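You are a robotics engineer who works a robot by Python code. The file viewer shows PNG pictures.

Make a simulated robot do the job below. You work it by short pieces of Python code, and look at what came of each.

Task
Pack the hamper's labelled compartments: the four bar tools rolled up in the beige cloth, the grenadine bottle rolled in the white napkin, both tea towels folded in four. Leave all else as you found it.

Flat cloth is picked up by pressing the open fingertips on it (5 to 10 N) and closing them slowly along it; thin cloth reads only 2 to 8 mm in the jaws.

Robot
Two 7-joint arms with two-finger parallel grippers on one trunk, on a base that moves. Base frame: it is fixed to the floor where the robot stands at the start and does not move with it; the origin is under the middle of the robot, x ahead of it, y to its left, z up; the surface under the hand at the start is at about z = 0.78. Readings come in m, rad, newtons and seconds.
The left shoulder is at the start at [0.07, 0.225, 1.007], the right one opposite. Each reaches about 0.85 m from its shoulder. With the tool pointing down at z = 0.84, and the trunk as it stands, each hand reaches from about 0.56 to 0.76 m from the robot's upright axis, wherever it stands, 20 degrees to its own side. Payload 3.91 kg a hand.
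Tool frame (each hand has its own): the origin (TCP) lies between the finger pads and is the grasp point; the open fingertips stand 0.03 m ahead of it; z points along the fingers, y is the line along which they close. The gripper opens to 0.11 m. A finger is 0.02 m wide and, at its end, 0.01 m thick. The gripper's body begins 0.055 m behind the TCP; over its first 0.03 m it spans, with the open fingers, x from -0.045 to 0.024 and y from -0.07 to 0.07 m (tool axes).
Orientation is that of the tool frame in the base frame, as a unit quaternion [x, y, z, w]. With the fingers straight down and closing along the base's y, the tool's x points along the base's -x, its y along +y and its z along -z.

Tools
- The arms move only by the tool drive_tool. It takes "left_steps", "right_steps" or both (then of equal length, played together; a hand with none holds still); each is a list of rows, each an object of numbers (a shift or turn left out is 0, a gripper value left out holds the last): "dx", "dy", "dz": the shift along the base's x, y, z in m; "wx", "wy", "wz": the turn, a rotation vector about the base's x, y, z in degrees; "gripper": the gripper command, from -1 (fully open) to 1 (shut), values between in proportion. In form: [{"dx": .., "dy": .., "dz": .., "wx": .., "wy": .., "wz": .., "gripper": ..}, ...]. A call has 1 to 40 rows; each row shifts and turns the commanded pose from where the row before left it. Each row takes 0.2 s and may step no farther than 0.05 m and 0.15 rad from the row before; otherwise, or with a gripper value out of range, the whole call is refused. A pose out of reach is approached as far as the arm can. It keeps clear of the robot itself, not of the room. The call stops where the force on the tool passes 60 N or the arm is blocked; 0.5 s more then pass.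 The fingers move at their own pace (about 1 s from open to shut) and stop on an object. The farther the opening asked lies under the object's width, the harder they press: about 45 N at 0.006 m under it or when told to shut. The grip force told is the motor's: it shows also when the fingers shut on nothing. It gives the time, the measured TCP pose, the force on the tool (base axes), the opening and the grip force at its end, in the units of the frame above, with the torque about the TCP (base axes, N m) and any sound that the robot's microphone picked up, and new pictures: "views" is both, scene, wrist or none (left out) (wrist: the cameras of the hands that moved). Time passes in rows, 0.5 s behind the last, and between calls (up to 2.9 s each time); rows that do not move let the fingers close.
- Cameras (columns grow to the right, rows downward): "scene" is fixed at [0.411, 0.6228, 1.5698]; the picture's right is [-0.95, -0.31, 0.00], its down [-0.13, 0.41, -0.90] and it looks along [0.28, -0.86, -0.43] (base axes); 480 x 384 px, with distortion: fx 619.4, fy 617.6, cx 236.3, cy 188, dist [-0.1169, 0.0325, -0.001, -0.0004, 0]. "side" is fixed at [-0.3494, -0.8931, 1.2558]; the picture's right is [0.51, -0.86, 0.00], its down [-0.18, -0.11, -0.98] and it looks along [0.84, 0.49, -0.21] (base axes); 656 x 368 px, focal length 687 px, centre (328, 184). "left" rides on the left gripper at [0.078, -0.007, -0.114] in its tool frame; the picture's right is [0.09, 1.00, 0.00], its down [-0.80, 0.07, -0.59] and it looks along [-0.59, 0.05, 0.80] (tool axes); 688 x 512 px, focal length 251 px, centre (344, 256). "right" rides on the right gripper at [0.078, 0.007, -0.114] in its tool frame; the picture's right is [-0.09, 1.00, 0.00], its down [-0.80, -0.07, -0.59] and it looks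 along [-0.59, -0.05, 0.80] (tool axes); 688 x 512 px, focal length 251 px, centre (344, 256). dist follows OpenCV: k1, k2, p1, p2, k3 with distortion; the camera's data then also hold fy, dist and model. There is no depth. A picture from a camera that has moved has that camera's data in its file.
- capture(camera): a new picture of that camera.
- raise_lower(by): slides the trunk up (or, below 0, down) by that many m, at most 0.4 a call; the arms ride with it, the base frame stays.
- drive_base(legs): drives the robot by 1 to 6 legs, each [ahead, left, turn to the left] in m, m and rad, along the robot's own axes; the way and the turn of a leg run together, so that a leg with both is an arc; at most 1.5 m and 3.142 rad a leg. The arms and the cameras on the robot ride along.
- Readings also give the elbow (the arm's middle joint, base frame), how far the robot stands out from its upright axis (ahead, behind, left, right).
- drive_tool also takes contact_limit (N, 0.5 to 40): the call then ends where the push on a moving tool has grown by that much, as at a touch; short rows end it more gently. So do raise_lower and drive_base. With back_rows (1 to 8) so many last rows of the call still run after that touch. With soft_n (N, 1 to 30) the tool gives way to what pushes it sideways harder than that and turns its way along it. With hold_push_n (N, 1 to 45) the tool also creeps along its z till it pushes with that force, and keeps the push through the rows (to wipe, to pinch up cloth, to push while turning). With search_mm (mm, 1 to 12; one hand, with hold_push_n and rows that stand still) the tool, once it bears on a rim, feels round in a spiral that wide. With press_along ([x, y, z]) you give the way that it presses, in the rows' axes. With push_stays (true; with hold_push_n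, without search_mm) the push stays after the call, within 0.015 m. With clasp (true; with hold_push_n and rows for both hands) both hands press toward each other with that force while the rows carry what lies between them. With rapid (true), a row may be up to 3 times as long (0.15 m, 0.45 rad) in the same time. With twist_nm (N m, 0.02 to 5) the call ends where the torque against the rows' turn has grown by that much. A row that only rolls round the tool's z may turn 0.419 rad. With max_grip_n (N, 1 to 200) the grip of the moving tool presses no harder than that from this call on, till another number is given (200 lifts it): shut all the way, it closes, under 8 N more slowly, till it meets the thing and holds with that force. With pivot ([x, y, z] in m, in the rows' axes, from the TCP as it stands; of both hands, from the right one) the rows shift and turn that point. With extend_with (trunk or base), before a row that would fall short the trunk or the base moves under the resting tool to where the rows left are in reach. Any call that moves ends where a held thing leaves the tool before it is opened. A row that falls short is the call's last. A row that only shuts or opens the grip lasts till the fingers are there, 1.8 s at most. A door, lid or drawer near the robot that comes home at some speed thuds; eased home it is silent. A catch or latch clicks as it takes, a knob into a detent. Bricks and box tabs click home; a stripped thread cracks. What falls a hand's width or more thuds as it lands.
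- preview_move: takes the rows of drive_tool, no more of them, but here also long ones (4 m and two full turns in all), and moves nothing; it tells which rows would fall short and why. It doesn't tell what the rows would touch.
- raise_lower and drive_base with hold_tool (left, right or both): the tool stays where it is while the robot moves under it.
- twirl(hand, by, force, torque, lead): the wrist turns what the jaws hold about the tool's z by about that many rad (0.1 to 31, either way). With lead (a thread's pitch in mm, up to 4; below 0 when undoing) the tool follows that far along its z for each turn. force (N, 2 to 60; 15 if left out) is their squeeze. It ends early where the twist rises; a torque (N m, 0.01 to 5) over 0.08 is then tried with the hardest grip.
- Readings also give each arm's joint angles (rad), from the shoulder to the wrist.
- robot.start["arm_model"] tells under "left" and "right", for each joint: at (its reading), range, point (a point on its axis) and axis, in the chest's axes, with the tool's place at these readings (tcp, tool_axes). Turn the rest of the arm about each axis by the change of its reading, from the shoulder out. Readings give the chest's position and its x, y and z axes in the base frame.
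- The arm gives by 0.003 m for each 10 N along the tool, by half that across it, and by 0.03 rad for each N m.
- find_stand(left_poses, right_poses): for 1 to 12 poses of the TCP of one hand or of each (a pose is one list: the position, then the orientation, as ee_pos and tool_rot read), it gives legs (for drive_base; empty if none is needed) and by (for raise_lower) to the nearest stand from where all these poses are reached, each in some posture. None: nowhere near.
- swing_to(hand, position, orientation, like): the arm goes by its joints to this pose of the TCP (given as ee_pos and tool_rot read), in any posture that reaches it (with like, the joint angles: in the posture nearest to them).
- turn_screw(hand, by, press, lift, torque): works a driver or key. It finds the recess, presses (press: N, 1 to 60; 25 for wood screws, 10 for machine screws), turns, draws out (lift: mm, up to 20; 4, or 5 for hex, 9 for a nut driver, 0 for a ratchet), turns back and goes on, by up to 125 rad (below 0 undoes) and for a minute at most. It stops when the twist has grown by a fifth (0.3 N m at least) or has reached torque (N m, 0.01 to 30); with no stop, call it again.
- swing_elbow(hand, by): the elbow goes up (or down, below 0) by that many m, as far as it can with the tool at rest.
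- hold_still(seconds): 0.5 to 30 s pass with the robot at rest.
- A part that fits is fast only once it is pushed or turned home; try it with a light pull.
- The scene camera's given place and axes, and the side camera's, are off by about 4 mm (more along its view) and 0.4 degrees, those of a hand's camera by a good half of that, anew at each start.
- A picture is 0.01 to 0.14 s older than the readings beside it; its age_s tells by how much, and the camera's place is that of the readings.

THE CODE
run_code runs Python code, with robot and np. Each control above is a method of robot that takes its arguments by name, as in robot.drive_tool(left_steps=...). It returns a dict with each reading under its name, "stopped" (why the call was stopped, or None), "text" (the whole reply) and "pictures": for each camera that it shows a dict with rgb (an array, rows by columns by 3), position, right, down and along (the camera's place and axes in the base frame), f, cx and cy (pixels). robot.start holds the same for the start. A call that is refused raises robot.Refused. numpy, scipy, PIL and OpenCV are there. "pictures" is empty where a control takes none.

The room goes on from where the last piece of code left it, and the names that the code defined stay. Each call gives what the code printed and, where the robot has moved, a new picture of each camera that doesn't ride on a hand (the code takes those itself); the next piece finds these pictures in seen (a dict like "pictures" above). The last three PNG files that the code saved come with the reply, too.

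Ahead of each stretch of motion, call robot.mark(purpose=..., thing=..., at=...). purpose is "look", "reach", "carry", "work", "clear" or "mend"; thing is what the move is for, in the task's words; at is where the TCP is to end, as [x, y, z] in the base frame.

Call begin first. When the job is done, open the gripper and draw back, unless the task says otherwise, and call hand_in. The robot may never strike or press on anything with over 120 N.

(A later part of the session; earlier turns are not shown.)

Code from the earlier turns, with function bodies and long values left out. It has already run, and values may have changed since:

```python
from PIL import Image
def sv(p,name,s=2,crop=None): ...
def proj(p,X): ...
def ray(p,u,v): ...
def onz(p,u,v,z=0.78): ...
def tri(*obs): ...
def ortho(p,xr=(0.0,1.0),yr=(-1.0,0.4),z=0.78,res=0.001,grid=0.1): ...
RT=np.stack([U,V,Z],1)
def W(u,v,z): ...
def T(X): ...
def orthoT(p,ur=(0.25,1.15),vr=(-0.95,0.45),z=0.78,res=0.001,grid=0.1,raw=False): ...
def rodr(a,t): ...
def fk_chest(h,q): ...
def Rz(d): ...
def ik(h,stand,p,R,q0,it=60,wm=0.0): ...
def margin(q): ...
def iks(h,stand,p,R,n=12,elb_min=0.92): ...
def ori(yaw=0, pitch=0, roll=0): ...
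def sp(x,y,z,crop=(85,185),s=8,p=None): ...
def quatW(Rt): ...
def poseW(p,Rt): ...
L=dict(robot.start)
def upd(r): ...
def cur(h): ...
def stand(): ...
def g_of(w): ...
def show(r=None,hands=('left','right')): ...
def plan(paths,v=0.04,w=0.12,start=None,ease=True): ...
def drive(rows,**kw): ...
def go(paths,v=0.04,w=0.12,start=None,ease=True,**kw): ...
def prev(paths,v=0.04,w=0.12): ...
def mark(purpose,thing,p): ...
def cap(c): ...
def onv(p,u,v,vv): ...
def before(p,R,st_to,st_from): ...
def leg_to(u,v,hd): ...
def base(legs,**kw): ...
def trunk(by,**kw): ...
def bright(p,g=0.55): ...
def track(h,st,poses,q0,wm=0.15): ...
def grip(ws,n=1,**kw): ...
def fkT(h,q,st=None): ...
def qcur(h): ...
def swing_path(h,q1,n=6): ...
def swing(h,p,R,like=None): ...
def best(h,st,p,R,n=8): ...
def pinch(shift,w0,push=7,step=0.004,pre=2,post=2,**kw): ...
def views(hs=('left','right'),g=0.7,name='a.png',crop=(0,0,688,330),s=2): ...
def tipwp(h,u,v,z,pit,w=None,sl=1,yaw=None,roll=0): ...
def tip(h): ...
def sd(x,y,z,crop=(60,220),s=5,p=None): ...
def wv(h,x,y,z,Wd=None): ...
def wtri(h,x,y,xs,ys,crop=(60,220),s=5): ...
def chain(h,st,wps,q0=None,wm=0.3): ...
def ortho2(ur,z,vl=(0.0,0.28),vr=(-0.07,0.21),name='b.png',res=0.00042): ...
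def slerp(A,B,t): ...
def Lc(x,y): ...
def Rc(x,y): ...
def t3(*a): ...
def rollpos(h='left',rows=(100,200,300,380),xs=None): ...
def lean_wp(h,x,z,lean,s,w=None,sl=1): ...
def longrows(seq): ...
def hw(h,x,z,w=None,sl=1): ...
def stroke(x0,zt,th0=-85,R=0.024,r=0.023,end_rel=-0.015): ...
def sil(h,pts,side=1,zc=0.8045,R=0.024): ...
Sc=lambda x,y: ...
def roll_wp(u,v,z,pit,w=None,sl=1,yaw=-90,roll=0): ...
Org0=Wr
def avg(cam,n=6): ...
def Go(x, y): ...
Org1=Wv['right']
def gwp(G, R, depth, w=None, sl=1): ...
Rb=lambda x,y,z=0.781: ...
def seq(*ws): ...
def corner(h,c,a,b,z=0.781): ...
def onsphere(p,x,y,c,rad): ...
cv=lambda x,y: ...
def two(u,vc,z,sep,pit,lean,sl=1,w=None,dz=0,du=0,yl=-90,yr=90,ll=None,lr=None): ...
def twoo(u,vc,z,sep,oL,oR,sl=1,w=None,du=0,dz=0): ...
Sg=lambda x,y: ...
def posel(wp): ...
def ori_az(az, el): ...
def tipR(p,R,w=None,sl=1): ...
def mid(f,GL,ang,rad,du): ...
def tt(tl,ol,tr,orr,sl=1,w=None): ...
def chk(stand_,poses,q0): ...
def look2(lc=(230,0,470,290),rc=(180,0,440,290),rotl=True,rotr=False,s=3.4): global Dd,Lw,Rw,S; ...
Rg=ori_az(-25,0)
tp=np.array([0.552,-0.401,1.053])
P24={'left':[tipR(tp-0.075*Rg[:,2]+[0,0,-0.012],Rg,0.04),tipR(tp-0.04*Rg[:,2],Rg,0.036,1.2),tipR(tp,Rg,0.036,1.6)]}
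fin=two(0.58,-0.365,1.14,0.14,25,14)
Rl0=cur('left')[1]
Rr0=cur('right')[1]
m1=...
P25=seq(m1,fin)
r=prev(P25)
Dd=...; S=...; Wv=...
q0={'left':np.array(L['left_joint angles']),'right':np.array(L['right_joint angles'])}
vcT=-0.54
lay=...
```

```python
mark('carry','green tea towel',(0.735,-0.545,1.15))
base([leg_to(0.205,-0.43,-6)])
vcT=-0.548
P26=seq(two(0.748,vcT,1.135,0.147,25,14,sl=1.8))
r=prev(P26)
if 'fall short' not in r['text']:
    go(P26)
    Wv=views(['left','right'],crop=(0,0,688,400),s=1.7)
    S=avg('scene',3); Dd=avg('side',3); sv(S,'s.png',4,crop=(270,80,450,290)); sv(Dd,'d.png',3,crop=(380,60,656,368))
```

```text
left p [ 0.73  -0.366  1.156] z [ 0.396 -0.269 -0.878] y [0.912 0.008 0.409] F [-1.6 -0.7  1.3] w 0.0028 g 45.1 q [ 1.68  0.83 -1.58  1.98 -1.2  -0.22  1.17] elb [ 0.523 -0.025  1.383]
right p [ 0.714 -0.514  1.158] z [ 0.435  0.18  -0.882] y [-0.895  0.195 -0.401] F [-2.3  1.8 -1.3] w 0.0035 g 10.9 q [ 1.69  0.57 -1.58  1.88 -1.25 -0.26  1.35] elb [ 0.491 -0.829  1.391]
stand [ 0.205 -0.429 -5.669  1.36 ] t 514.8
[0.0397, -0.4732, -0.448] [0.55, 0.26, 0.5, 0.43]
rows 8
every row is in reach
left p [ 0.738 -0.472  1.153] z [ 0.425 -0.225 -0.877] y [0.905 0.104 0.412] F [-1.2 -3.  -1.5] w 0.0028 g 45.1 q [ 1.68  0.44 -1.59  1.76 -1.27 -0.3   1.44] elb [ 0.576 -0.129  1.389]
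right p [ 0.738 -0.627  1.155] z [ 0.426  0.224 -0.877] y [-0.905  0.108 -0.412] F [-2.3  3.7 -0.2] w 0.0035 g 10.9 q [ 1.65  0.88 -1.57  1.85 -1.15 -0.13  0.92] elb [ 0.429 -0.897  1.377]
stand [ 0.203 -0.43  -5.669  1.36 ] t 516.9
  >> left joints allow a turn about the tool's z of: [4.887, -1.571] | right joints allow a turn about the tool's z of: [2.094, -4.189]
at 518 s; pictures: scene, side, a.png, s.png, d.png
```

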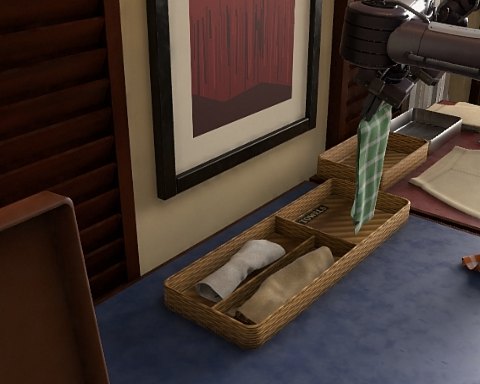

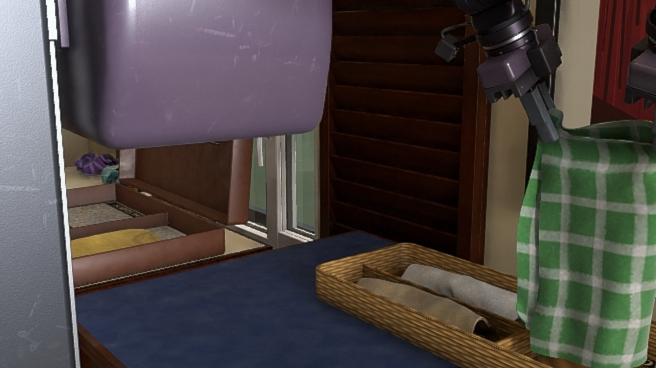

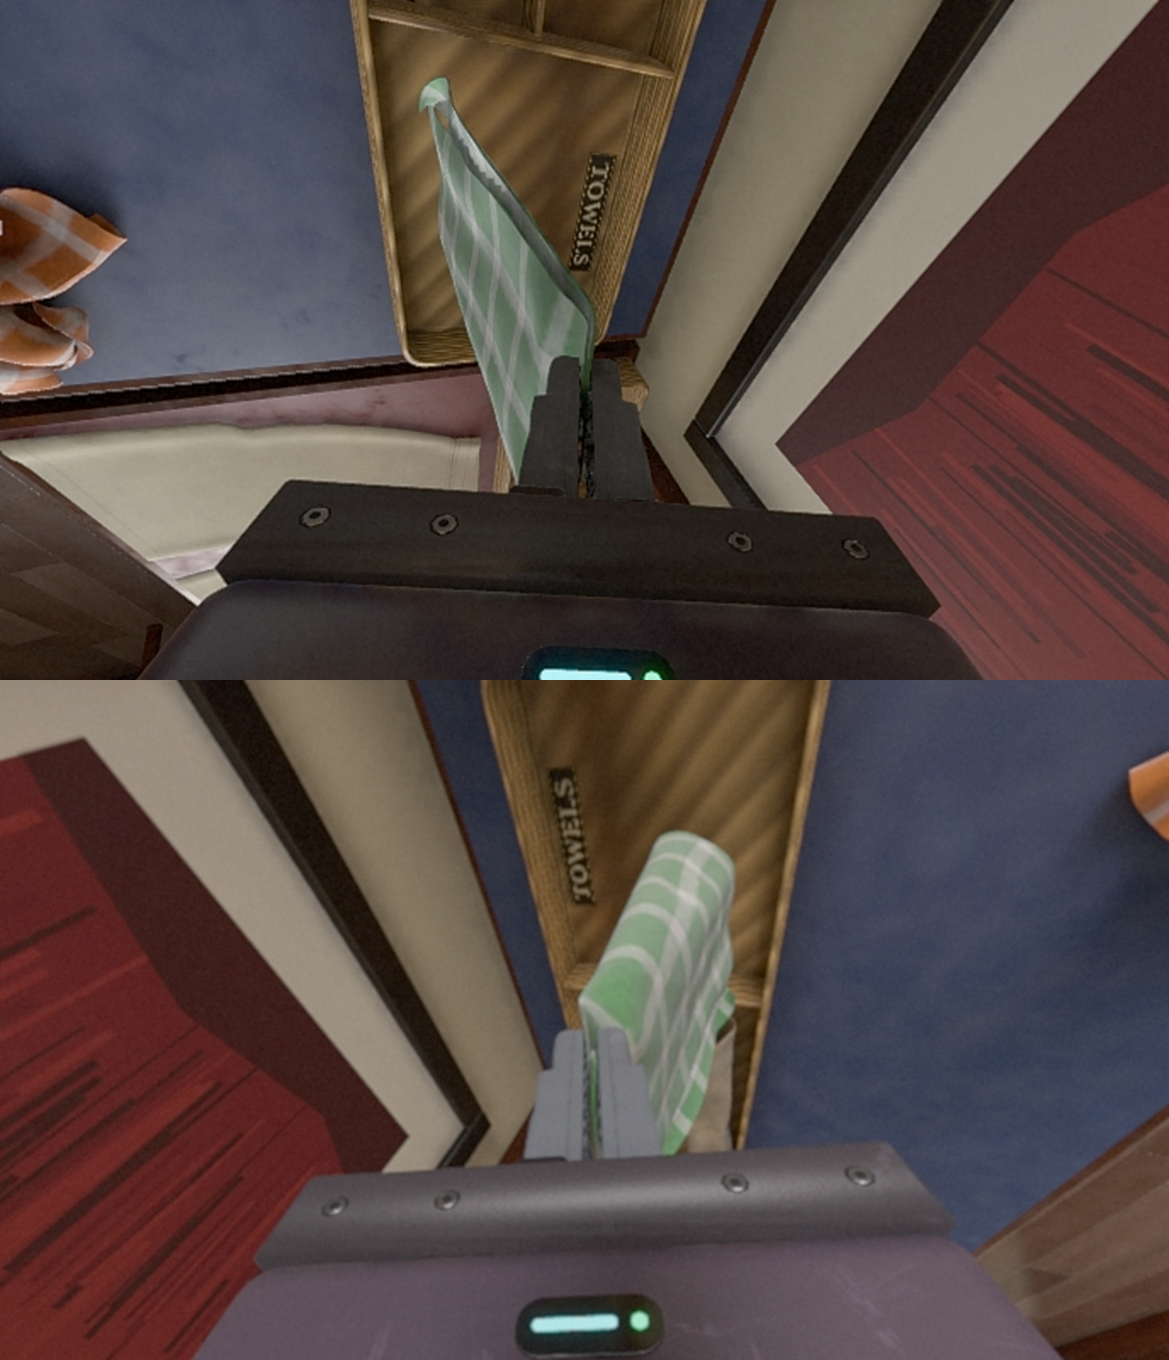

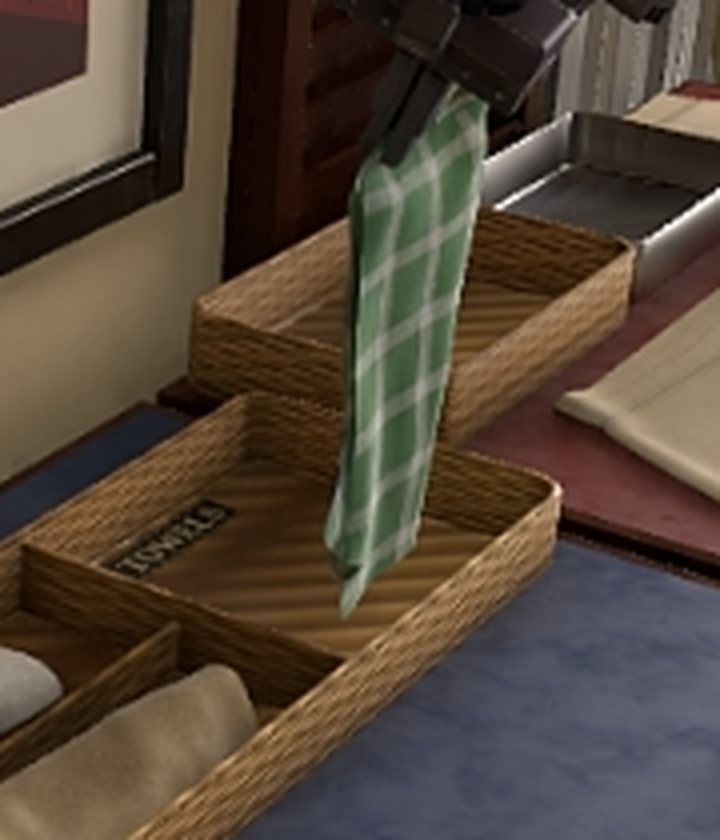

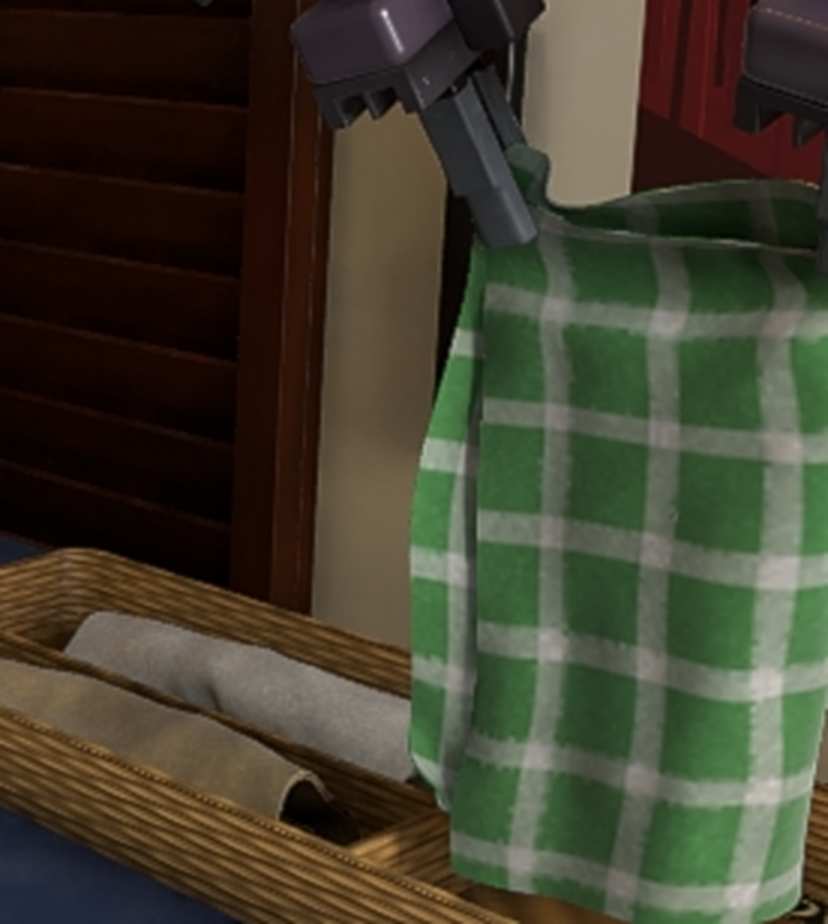

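```python
Rw=Wv['right']; Lw=Wv['left']
for n,(p,x,y,z) in dict(tubeN=(Rw,735,865-680,0.85),tubeF=(Rw,660,838-680,0.85),Pl=(Lw,448,80,0.85),El=(Lw,421,100,0.85),rimNr=(Rw,797,850-680,0.842),rimNl=(Lw,381,150,0.842),rimF=(Rw,512,800-680,0.842),floorF=(Rw,545,800-680,0.786),div=(Lw,470,38,0.833),divfl=(Lw,470,47,0.786)).items():
    print(n,T(onz(p,x/1.7,y/1.7,z)).round(3))
P27=seq(two(0.745,vcT,1.075,0.145,22,14),two(0.785,vcT,1.058,0.145,20,14),two(0.84,vcT,1.015,0.145,22,13),two(0.89,vcT,0.965,0.145,27,12),two(0.925,vcT,0.925,0.145,31,12))
r=prev(P27)
```

```text
tubeN [ 0.747 -0.574  0.85 ]
tubeF [ 0.808 -0.597  0.85 ]
Pl [ 0.76  -0.456  0.85 ]
El [ 0.741 -0.469  0.85 ]
rimNr [ 0.703 -0.58   0.842]
rimNl [ 0.711 -0.504  0.842]
rimF [ 0.945 -0.633  0.842]
floorF [ 0.944 -0.616  0.786]
div [ 0.78  -0.434  0.833]
divfl [ 0.791 -0.447  0.786]
rows 10
every row is in reach
at 519 s; pictures: scene, side
```

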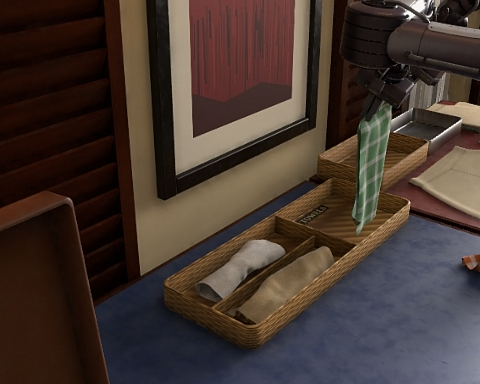

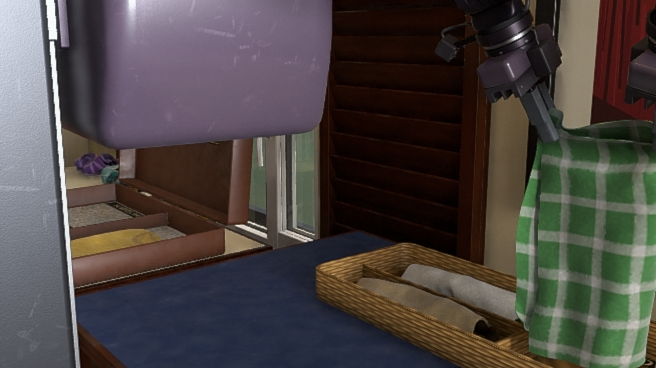

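```python
vcT=-0.556
P27=seq(two(0.675,vcT,1.128,0.145,25,14,sl=1.5),two(0.665,vcT,1.095,0.145,24,14,sl=1.5),two(0.76,vcT,1.065,0.145,22,14),two(0.85,vcT,1.02,0.145,23,13),two(0.90,vcT,0.975,0.145,27,12),two(0.93,vcT,0.93,0.145,31,12))
r=prev(P27,v=0.032)
if 'fall short' not in r['text']:
    mark('work','green tea towel',(0.92,vcT,0.95))
    go(P27,v=0.032)
    Wv=views(['left','right'],crop=(0,0,688,400),s=1.7)
    S=avg('scene',3); Dd=avg('side',3); sv(S,'s.png',5,crop=(260,120,430,270))
```

```text
rows 18
every row is in reach
left p [ 0.92  -0.481  0.947] z [ 0.509 -0.179 -0.842] y [0.861 0.106 0.498] F [-1.1 -3.4 -1.2] w 0.0028 g 44.9 q [ 1.33 -0.02 -1.94  0.6  -0.65 -0.11  0.86] elb [ 0.574 -0.266  1.283]
right p [ 0.919 -0.632  0.948] z [ 0.513  0.178 -0.839] y [-0.858  0.1   -0.503] F [-2.1  3.1 -0.3] w 0.0035 g 10.7 q [ 1.3   0.27 -1.76  0.7  -0.62  0.01  0.42] elb [ 0.519 -0.749  1.277]
stand [ 0.205 -0.431 -5.669  1.36 ] t 522.6
  >> left joints allow a turn about the tool's z of: [4.363, -4.189] | right joints allow a turn about the tool's z of: [4.887, -4.014]
at 523 s; pictures: scene, side, a.png, s.png
```

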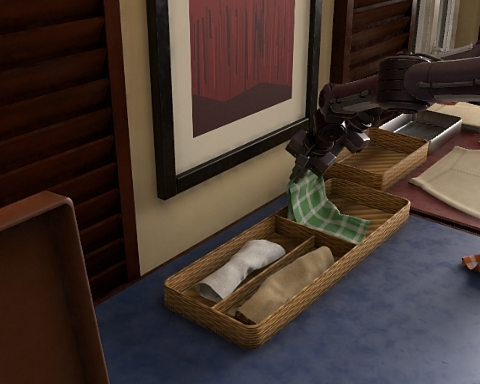

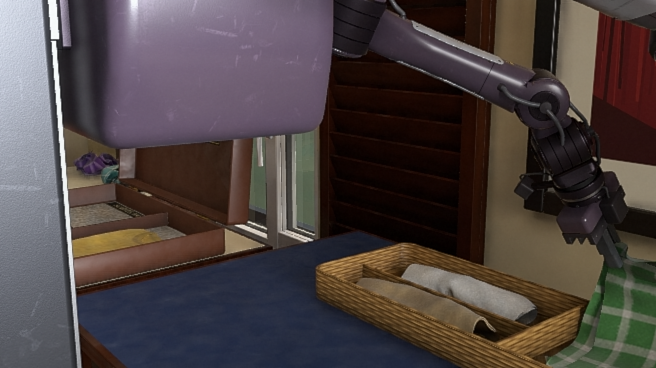

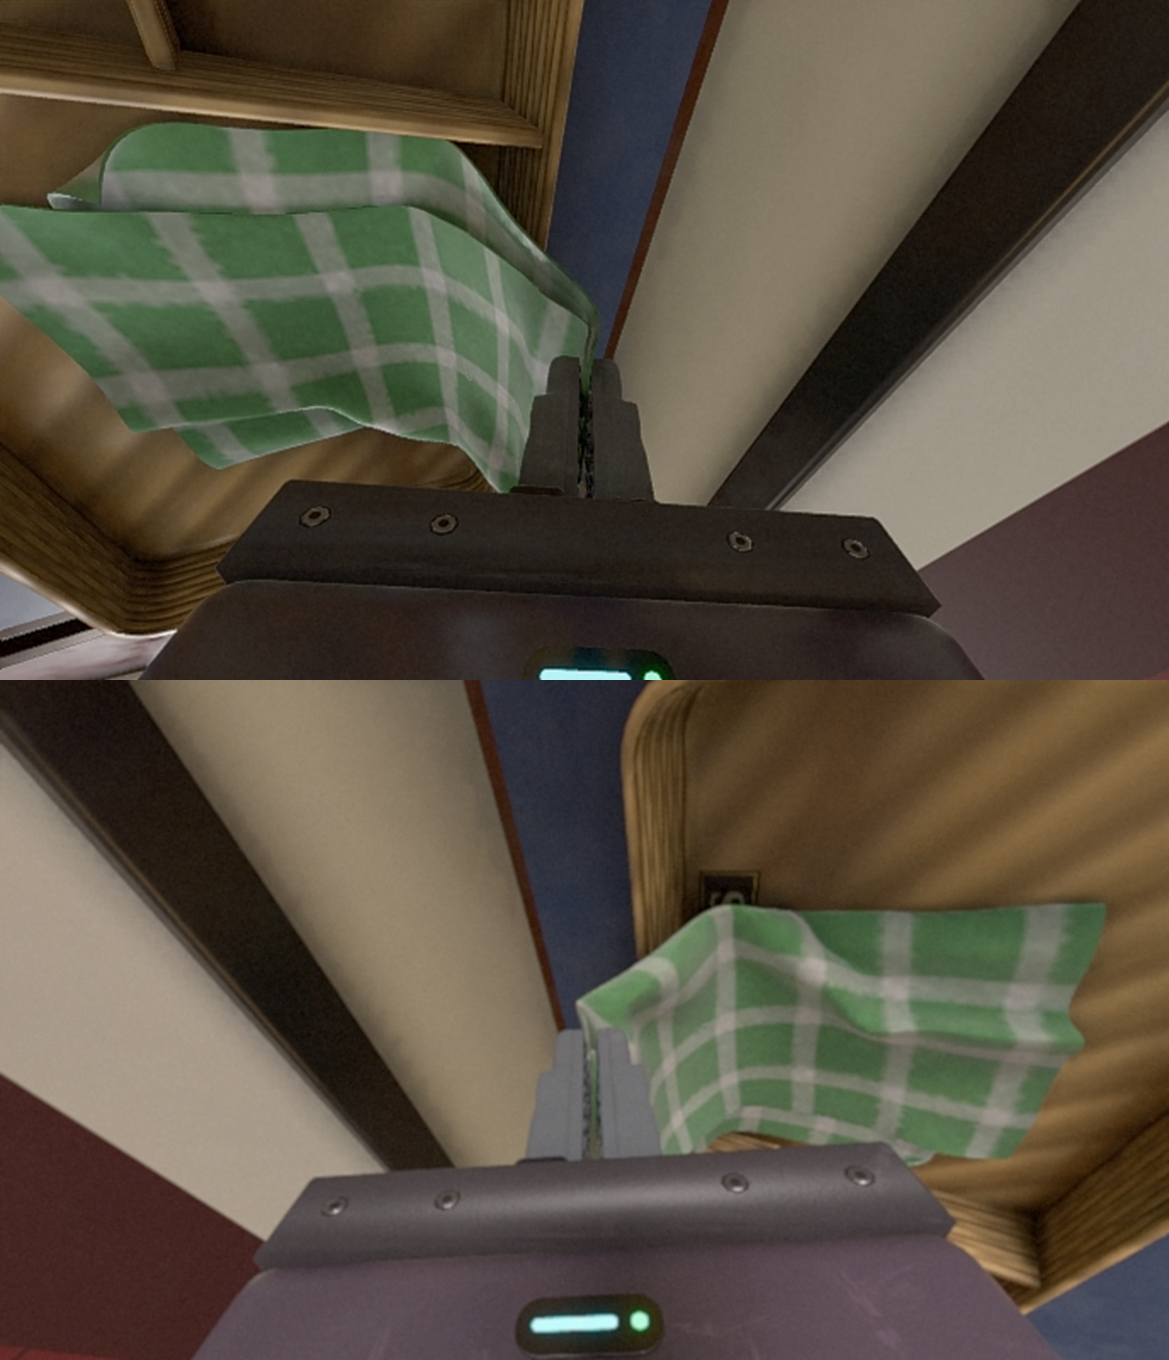

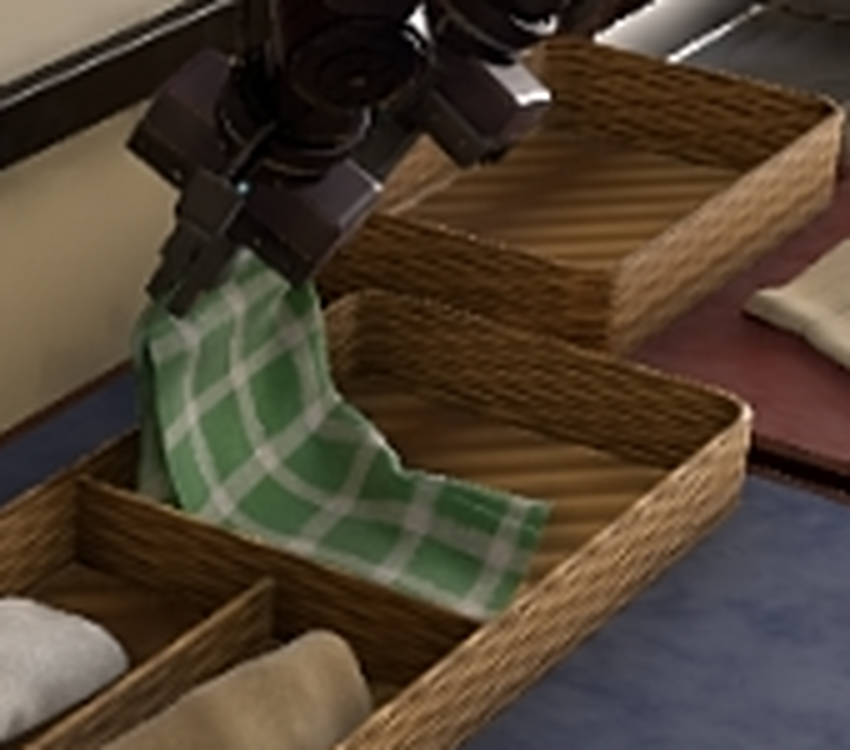

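```python
Wv={h:avg(h,3) for h in ('left','right')}
a=orthoT(Wv['left'],(0.70,0.98),(-0.73,-0.40),0.789,0.0005,0.05); b=orthoT(Wv['right'],(0.70,0.98),(-0.73,-0.40),0.789,0.0005,0.05)
im=Image.new('RGB',(a.width*2,a.height)); im.paste(a,(0,0)); im.paste(b,(a.width,0)); im=Image.fromarray((255*(np.asarray(im)/255.)**0.7).astype(np.uint8)); im.save('o.png')
print(t3((Wv['left'],218/1.7,468/1.7),(Wv['right'],1105/1.7,(904-680)/1.7)))
print(t3((Wv['left'],132/1.7,431/1.7),(Wv['right'],1083/1.7,(1042-680)/1.7)))
print(tip('left'),tip('right'))
```

```text
(array([ 0.78 , -0.629,  0.791]), array([0.002, 0.002]))
(array([ 0.763, -0.577,  0.803]), array([0.002, 0.002]))
[ 0.935 -0.487  0.922] [ 0.935 -0.627  0.923]
at 523 s; pictures: o.png
```

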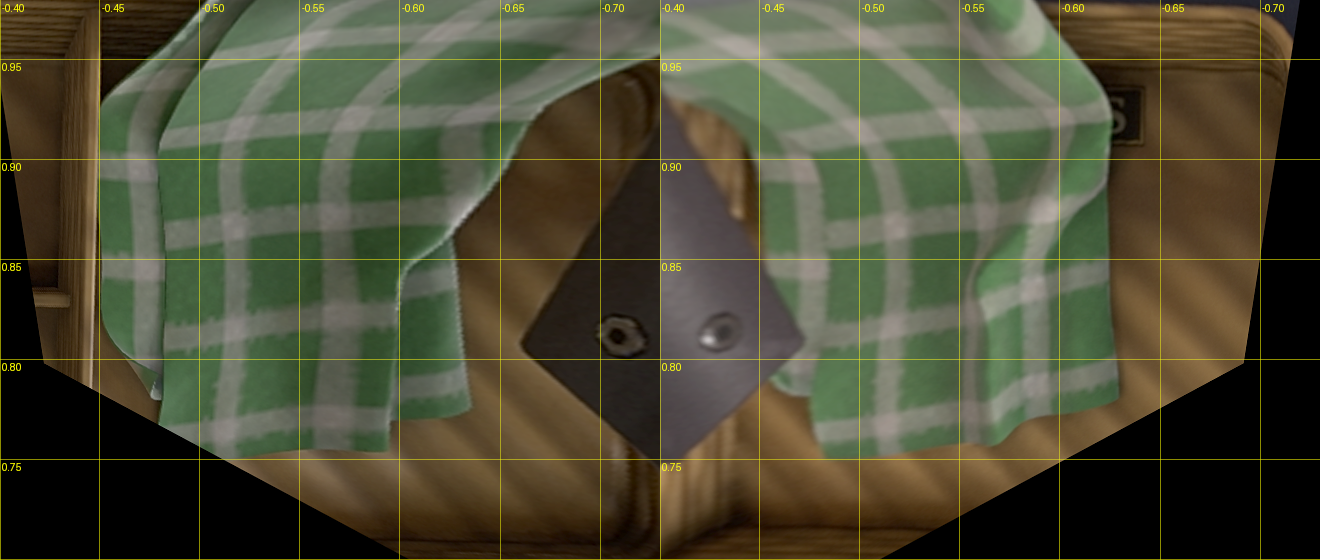

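```python
P28=seq(tt((0.928,-0.484,0.90),(-90,30,-12),(0.93,-0.622,0.90),(90,30,12)),
        tt((0.875,-0.481,0.88),(-90,27,-12),(0.88,-0.618,0.88),(90,27,12)),
        tt((0.822,-0.478,0.845),(-90,23,-11),(0.828,-0.615,0.845),(90,23,11)),
        tt((0.790,-0.477,0.808),(-90,20,-10),(0.799,-0.613,0.808),(90,20,10),sl=1.3))
r=prev(P28,v=0.03)
if 'fall short' not in r['text']:
    mark('work','green tea towel',(0.785,-0.545,0.835))
    go(P28,v=0.03)
    Wv=views(['left','right'],crop=(0,0,688,400),s=1.7)
    S=avg('scene',3); sv(S,'s.png',5,crop=(260,120,430,270)); print(tip('left'),tip('right'))
```

```text
rows 9
every row is in reach
left p [ 0.779 -0.47   0.836] z [ 0.352 -0.155 -0.923] y [0.936 0.059 0.347] F [-0.9 -1.4  1.3] w 0.0028 g 45.0 q [ 1.2   0.13 -1.99  0.98 -0.64 -0.29  0.98] elb [ 0.565 -0.218  1.243]
right p [ 0.787 -0.618  0.836] z [ 0.342  0.159 -0.926] y [-0.94   0.064 -0.336] F [-1.   2.3 -0.1] w 0.0035 g 10.6 q [ 1.14  0.42 -1.83  1.02 -0.61 -0.15  0.51] elb [ 0.488 -0.788  1.238]
stand [ 0.204 -0.43  -5.669  1.36 ] t 525.2
  >> left joints allow a turn about the tool's z of: [4.363, -4.014] | right joints allow a turn about the tool's z of: [4.538, -4.014]
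[ 0.79  -0.475  0.808] [ 0.798 -0.613  0.808]
at 525 s; pictures: scene, side, a.png, s.png
```

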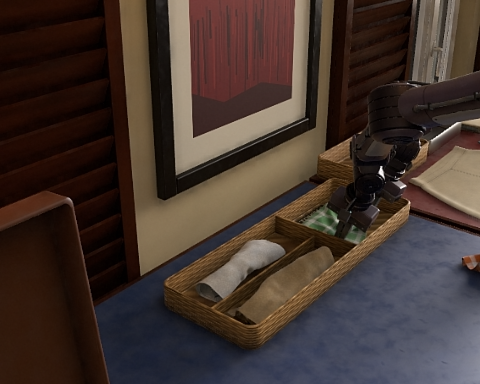

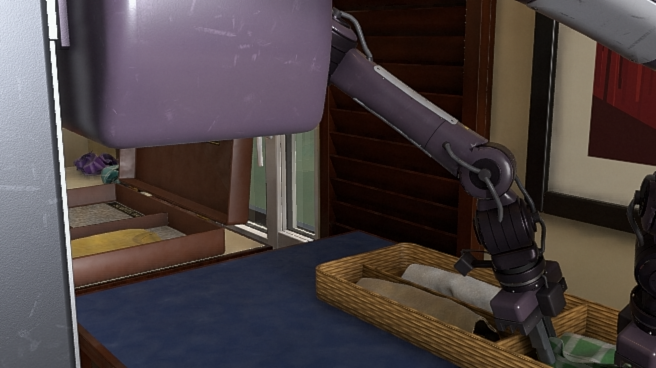

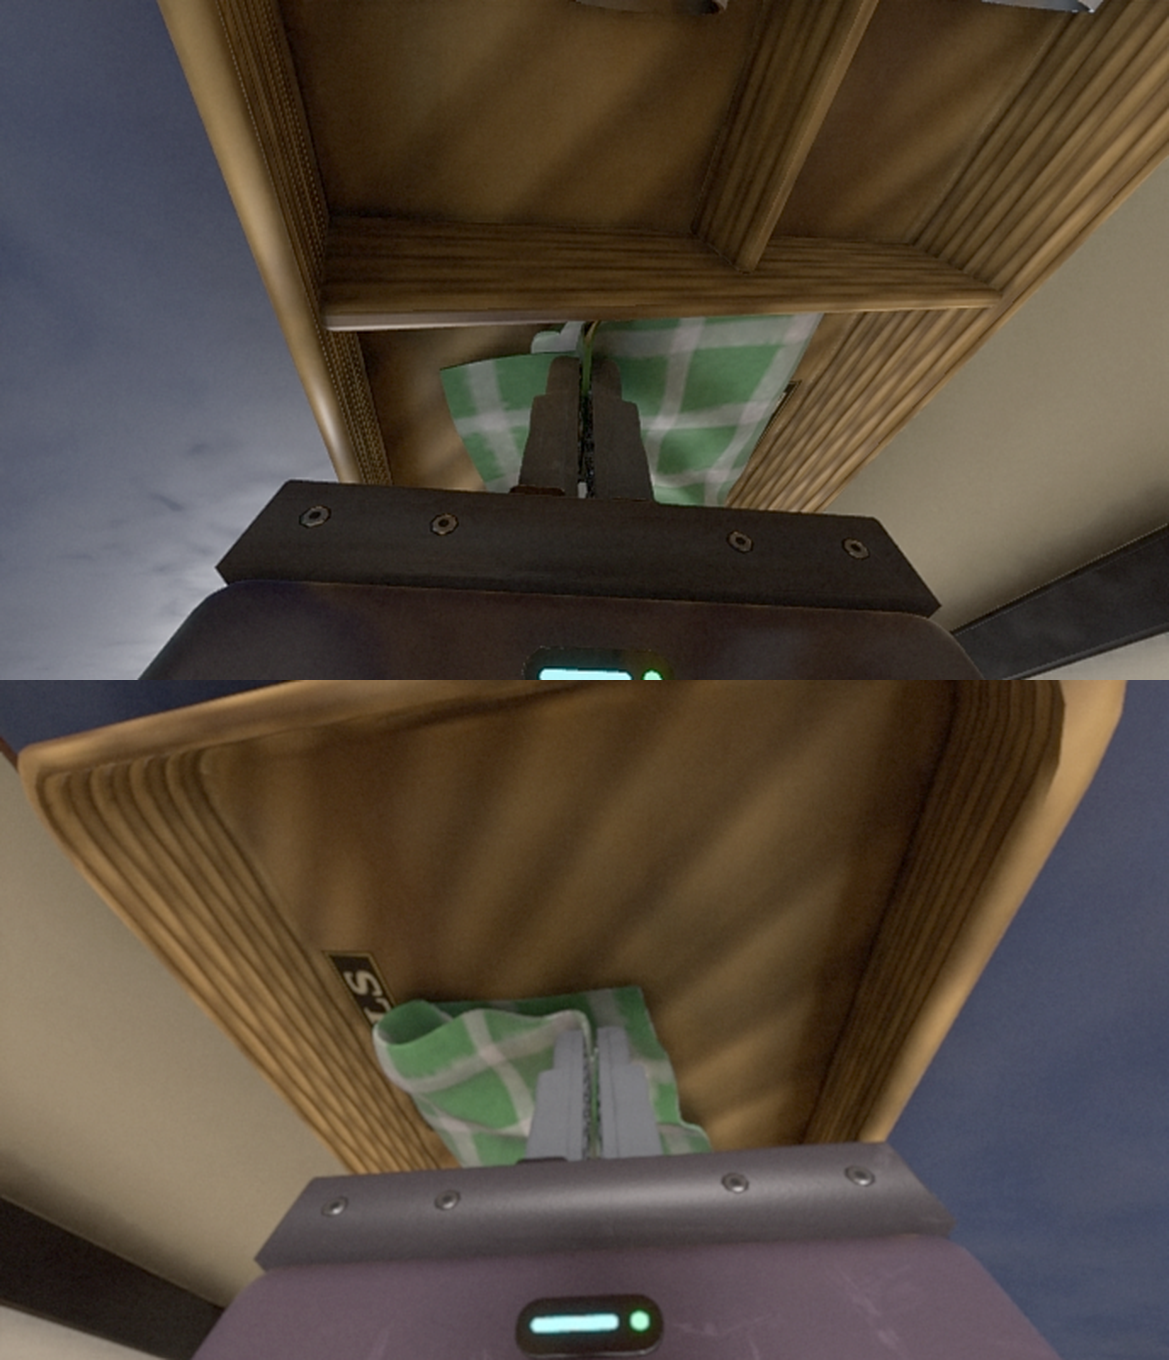

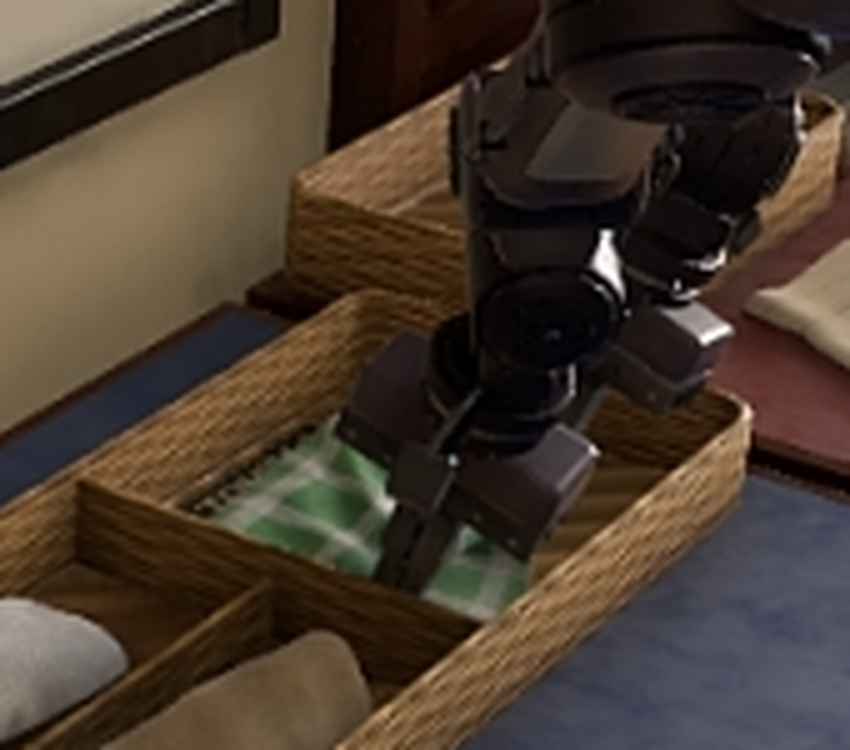

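```python
pl,Rl=cur('left'); pr,Rr=cur('right')
mark('clear','green tea towel',(0.76,-0.545,0.95))
d=RT@np.array([-0.004,0,0.003])
row=[{'dx':float(d[0]),'dy':float(d[1]),'dz':0.003,'gripper':g_of(0.028)},{'dx':0.0},{'dx':0.0}]
r=drive({'left':row,'right':row}); show(r,('left','right'))
P29={'left':[(pl+[-0.018,0.002,0.03],Rl,None,1.8),(pl+[-0.02,0.02,0.12],ori(-90,10,-10),0.04)],'right':[(pr+[-0.018,-0.002,0.03],Rr,None,1.8),(pr+[-0.02,-0.02,0.12],ori(90,10,10),0.04)]}
go(P29)
Wv=views(['left','right'],crop=(0,0,688,400),s=1.7)
S=avg('scene',3); sv(S,'s.png',5,crop=(260,120,430,270))
a=orthoT(Wv['left'],(0.70,0.98),(-0.73,-0.40),0.797,0.0005,0.05); b=orthoT(Wv['right'],(0.70,0.98),(-0.73,-0.40),0.797,0.0005,0.05)
im=Image.new('RGB',(a.width*2,a.height)); im.paste(a,(0,0)); im.paste(b,(a.width,0)); im=Image.fromarray((255*(np.asarray(im)/255.)**0.7).astype(np.uint8)); im.save('o.png')
```

```text
left p [ 0.775 -0.469  0.838] z [ 0.351 -0.157 -0.923] y [0.937 0.059 0.346] F [-1.   0.2 -0.2] w 0.0276 g 0.0 q [ 1.22  0.14 -2.02  1.02 -0.64 -0.29  1.02] elb [ 0.568 -0.216  1.248]
right p [ 0.783 -0.616  0.84 ] z [ 0.342  0.159 -0.926] y [-0.94   0.064 -0.336] F [-1.8  0.9 -0.7] w 0.0276 g 0.0 q [ 1.15  0.44 -1.82  1.06 -0.62 -0.16  0.52] elb [ 0.486 -0.792  1.24 ]
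stand [ 0.204 -0.43  -5.669  1.359] t 526.7
  >> left joints allow a turn about the tool's z of: [4.363, -4.014] | right joints allow a turn about the tool's z of: [4.538, -4.014]
left p [ 0.759 -0.449  0.957] z [ 0.171 -0.175 -0.97 ] y [0.985 0.033 0.168] F [0.8 0.1 0.2] w 0.0388 g 0.0 q [ 1.44  0.31 -1.86  1.32 -0.98 -0.12  1.11] elb [ 0.582 -0.165  1.316]
right p [ 0.768 -0.638  0.956] z [ 0.173  0.169 -0.97 ] y [-0.985  0.025 -0.172] F [-1.2  0.3 -0.4] w 0.0388 g 0.1 q [ 1.38  0.56 -1.75  1.27 -1.01 -0.04  0.61] elb [ 0.489 -0.828  1.307]
stand [ 0.204 -0.43  -5.669  1.36 ] t 528.4
  >> left joints allow a turn about the tool's z of: [4.538, -3.491] | right joints allow a turn about the tool's z of: [2.793, -4.014]
at 528 s; pictures: scene, side, a.png, s.png, o.png
```

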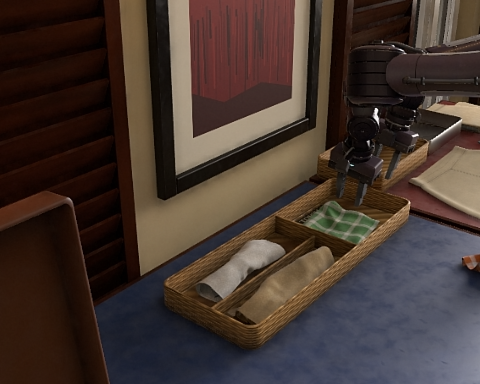

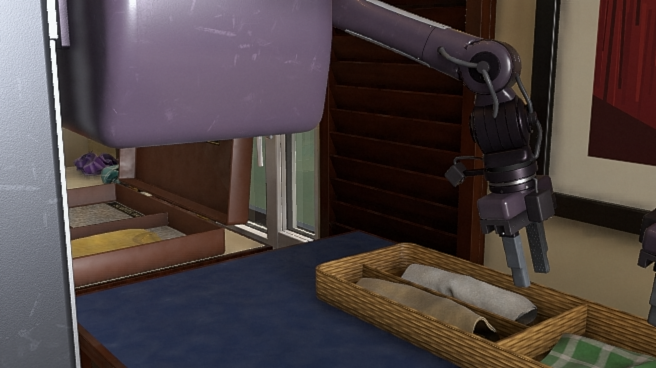

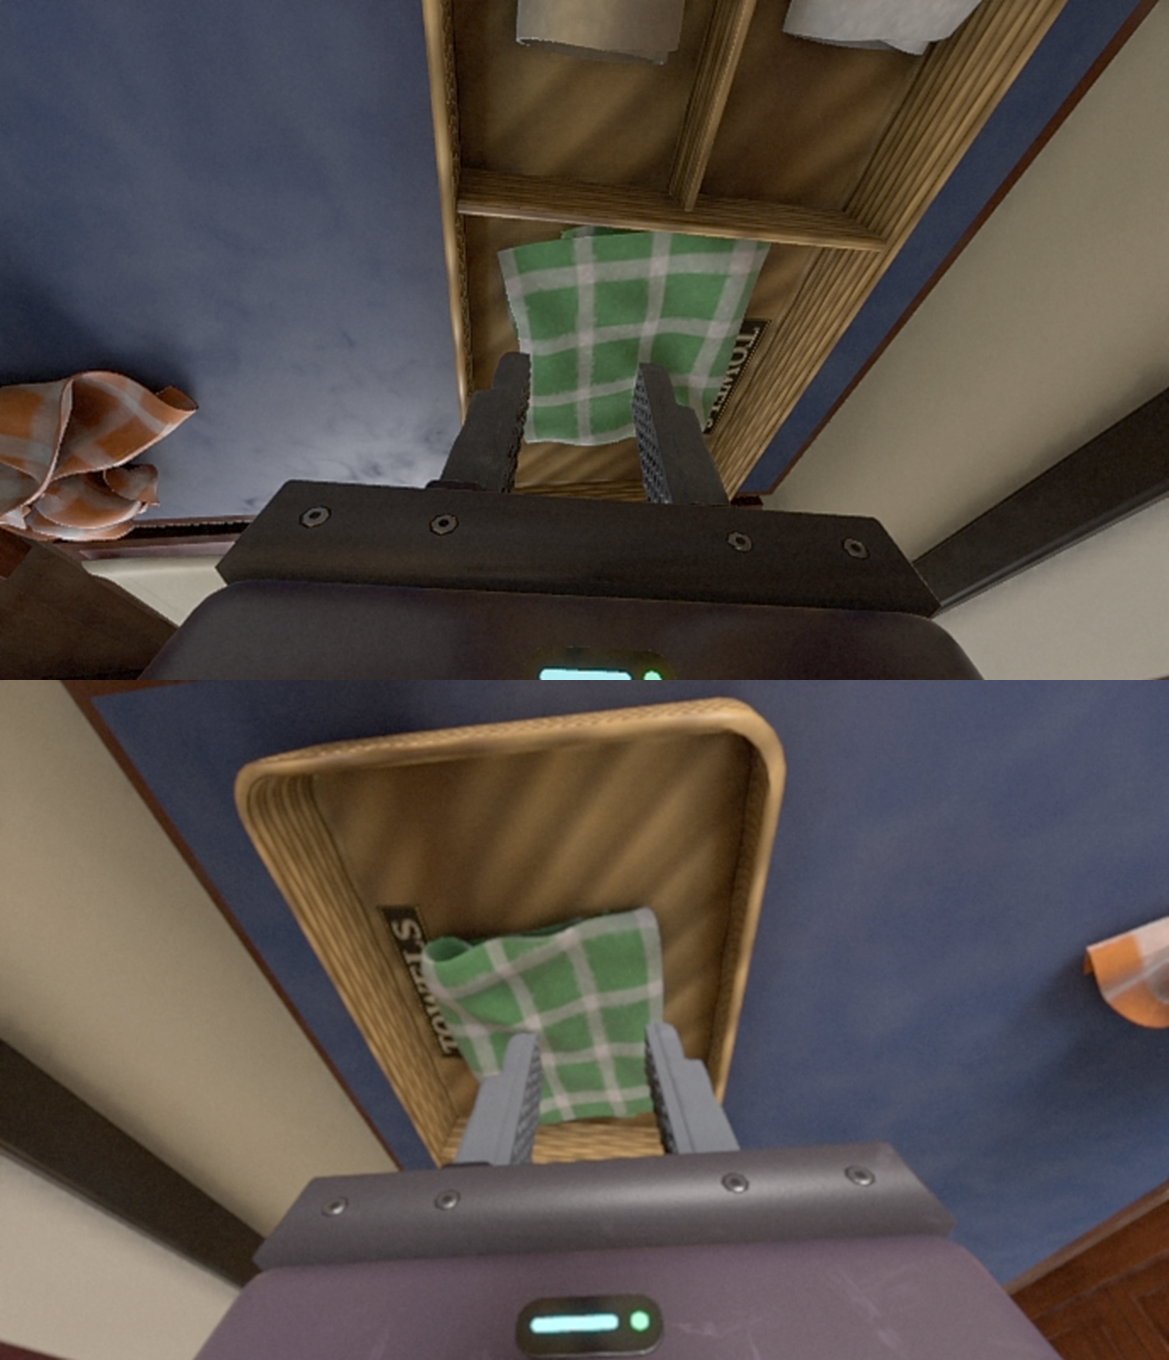

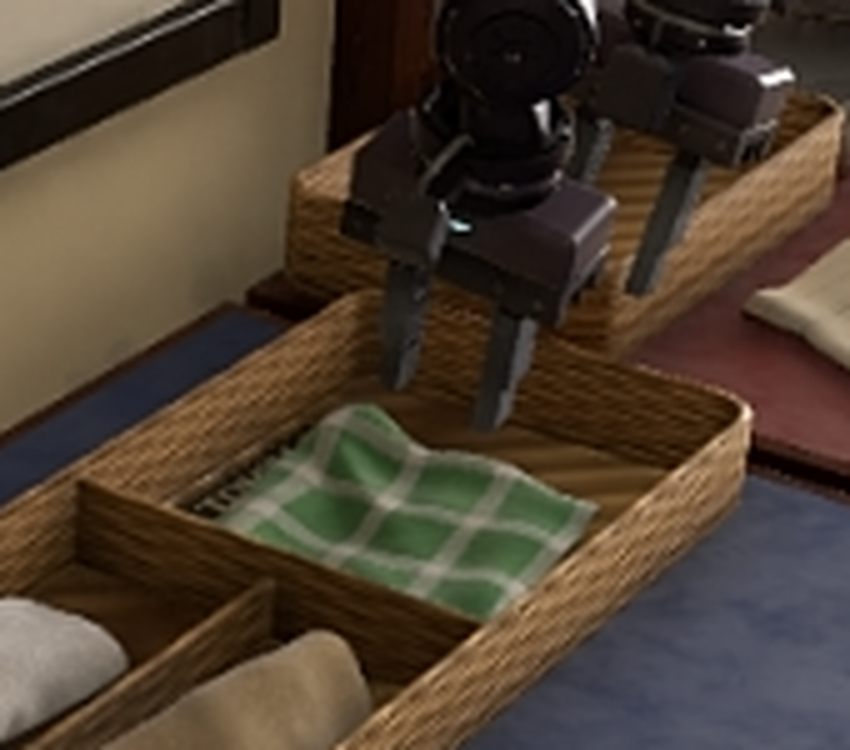

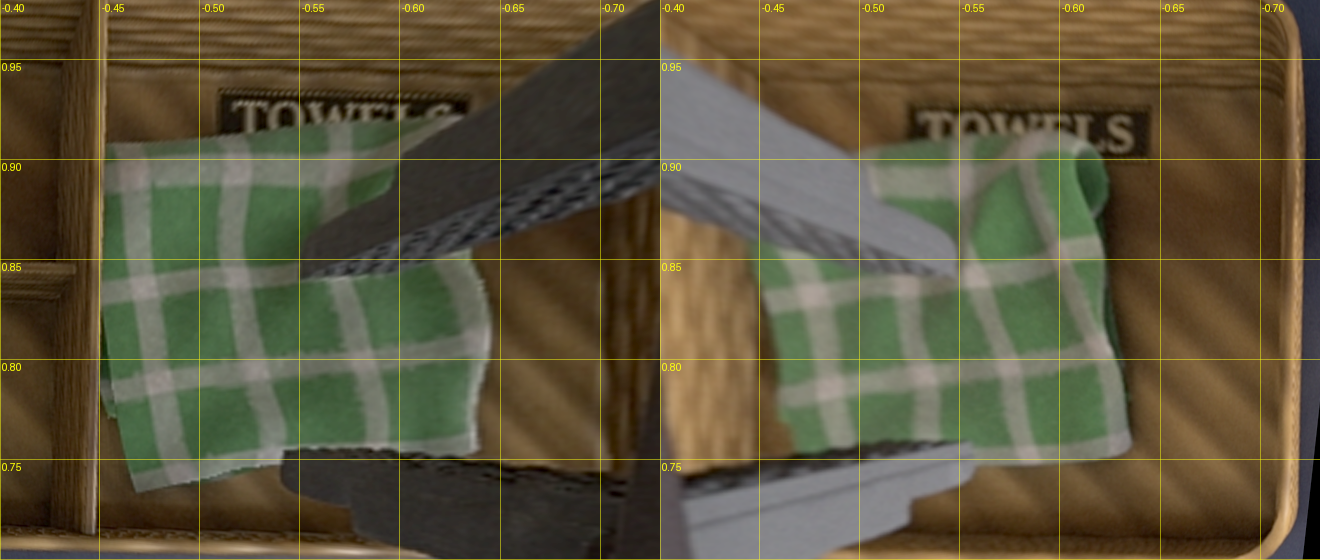

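```python
Gd={h:Wv[h] for h in Wv}
mark('reach','orange tea towel',(0.45,-0.62,0.93))
base([leg_to(0.04,-0.43,0)])
Lw=avg('left',3); Rw=avg('right',3)
a=Image.fromarray(bright(Lw,0.7)); b=Image.fromarray(bright(Rw,0.7))
im=Image.new('RGB',(1376,512)); im.paste(a,(0,0)); im.paste(b,(688,0)); im.save('a.png')
a=Image.fromarray(bright(Org0,0.7)); b=Image.fromarray(bright(Org1,0.7))
im=Image.new('RGB',(1376,512)); im.paste(a,(0,0)); im.paste(b,(688,0)); im.save('b.png')
for p in (Org0,Org1,Lw,Rw): print(T(p['position']).round(3),(RT.T@np.array(p['along'])).round(2))
```

```text
left p [ 0.597 -0.39   0.957] z [ 0.189 -0.155 -0.97 ] y [0.976 0.136 0.168] F [0.2 1.  0. ] w 0.0388 g 0.1 q [ 1.44  0.31 -1.87  1.31 -0.98 -0.12  1.11] elb [ 0.392 -0.127  1.316]
right p [ 0.625 -0.577  0.957] z [ 0.155  0.186 -0.97 ] y [-0.982 -0.078 -0.172] F [-0.3 -0.   0.9] w 0.0388 g 0.0 q [ 1.38  0.56 -1.75  1.27 -1.   -0.04  0.61] elb [ 0.368 -0.795  1.307]
stand [ 0.042 -0.43   0.577  1.36 ] t 530.4
[-0.1149, -0.4151, -0.339] [0.64, 0.26, 0.38, 0.44]
[ 0.544 -0.668  1.059] [ 0.24  0.59 -0.77]
[ 0.344 -0.679  1.059] [ 0.25  0.59 -0.77]
[ 0.561 -0.297  1.053] [ 0.27 -0.7  -0.67]
[ 0.61  -0.674  1.053] [ 0.11  0.73 -0.67]
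at 530 s; pictures: scene, side, a.png, b.png
```

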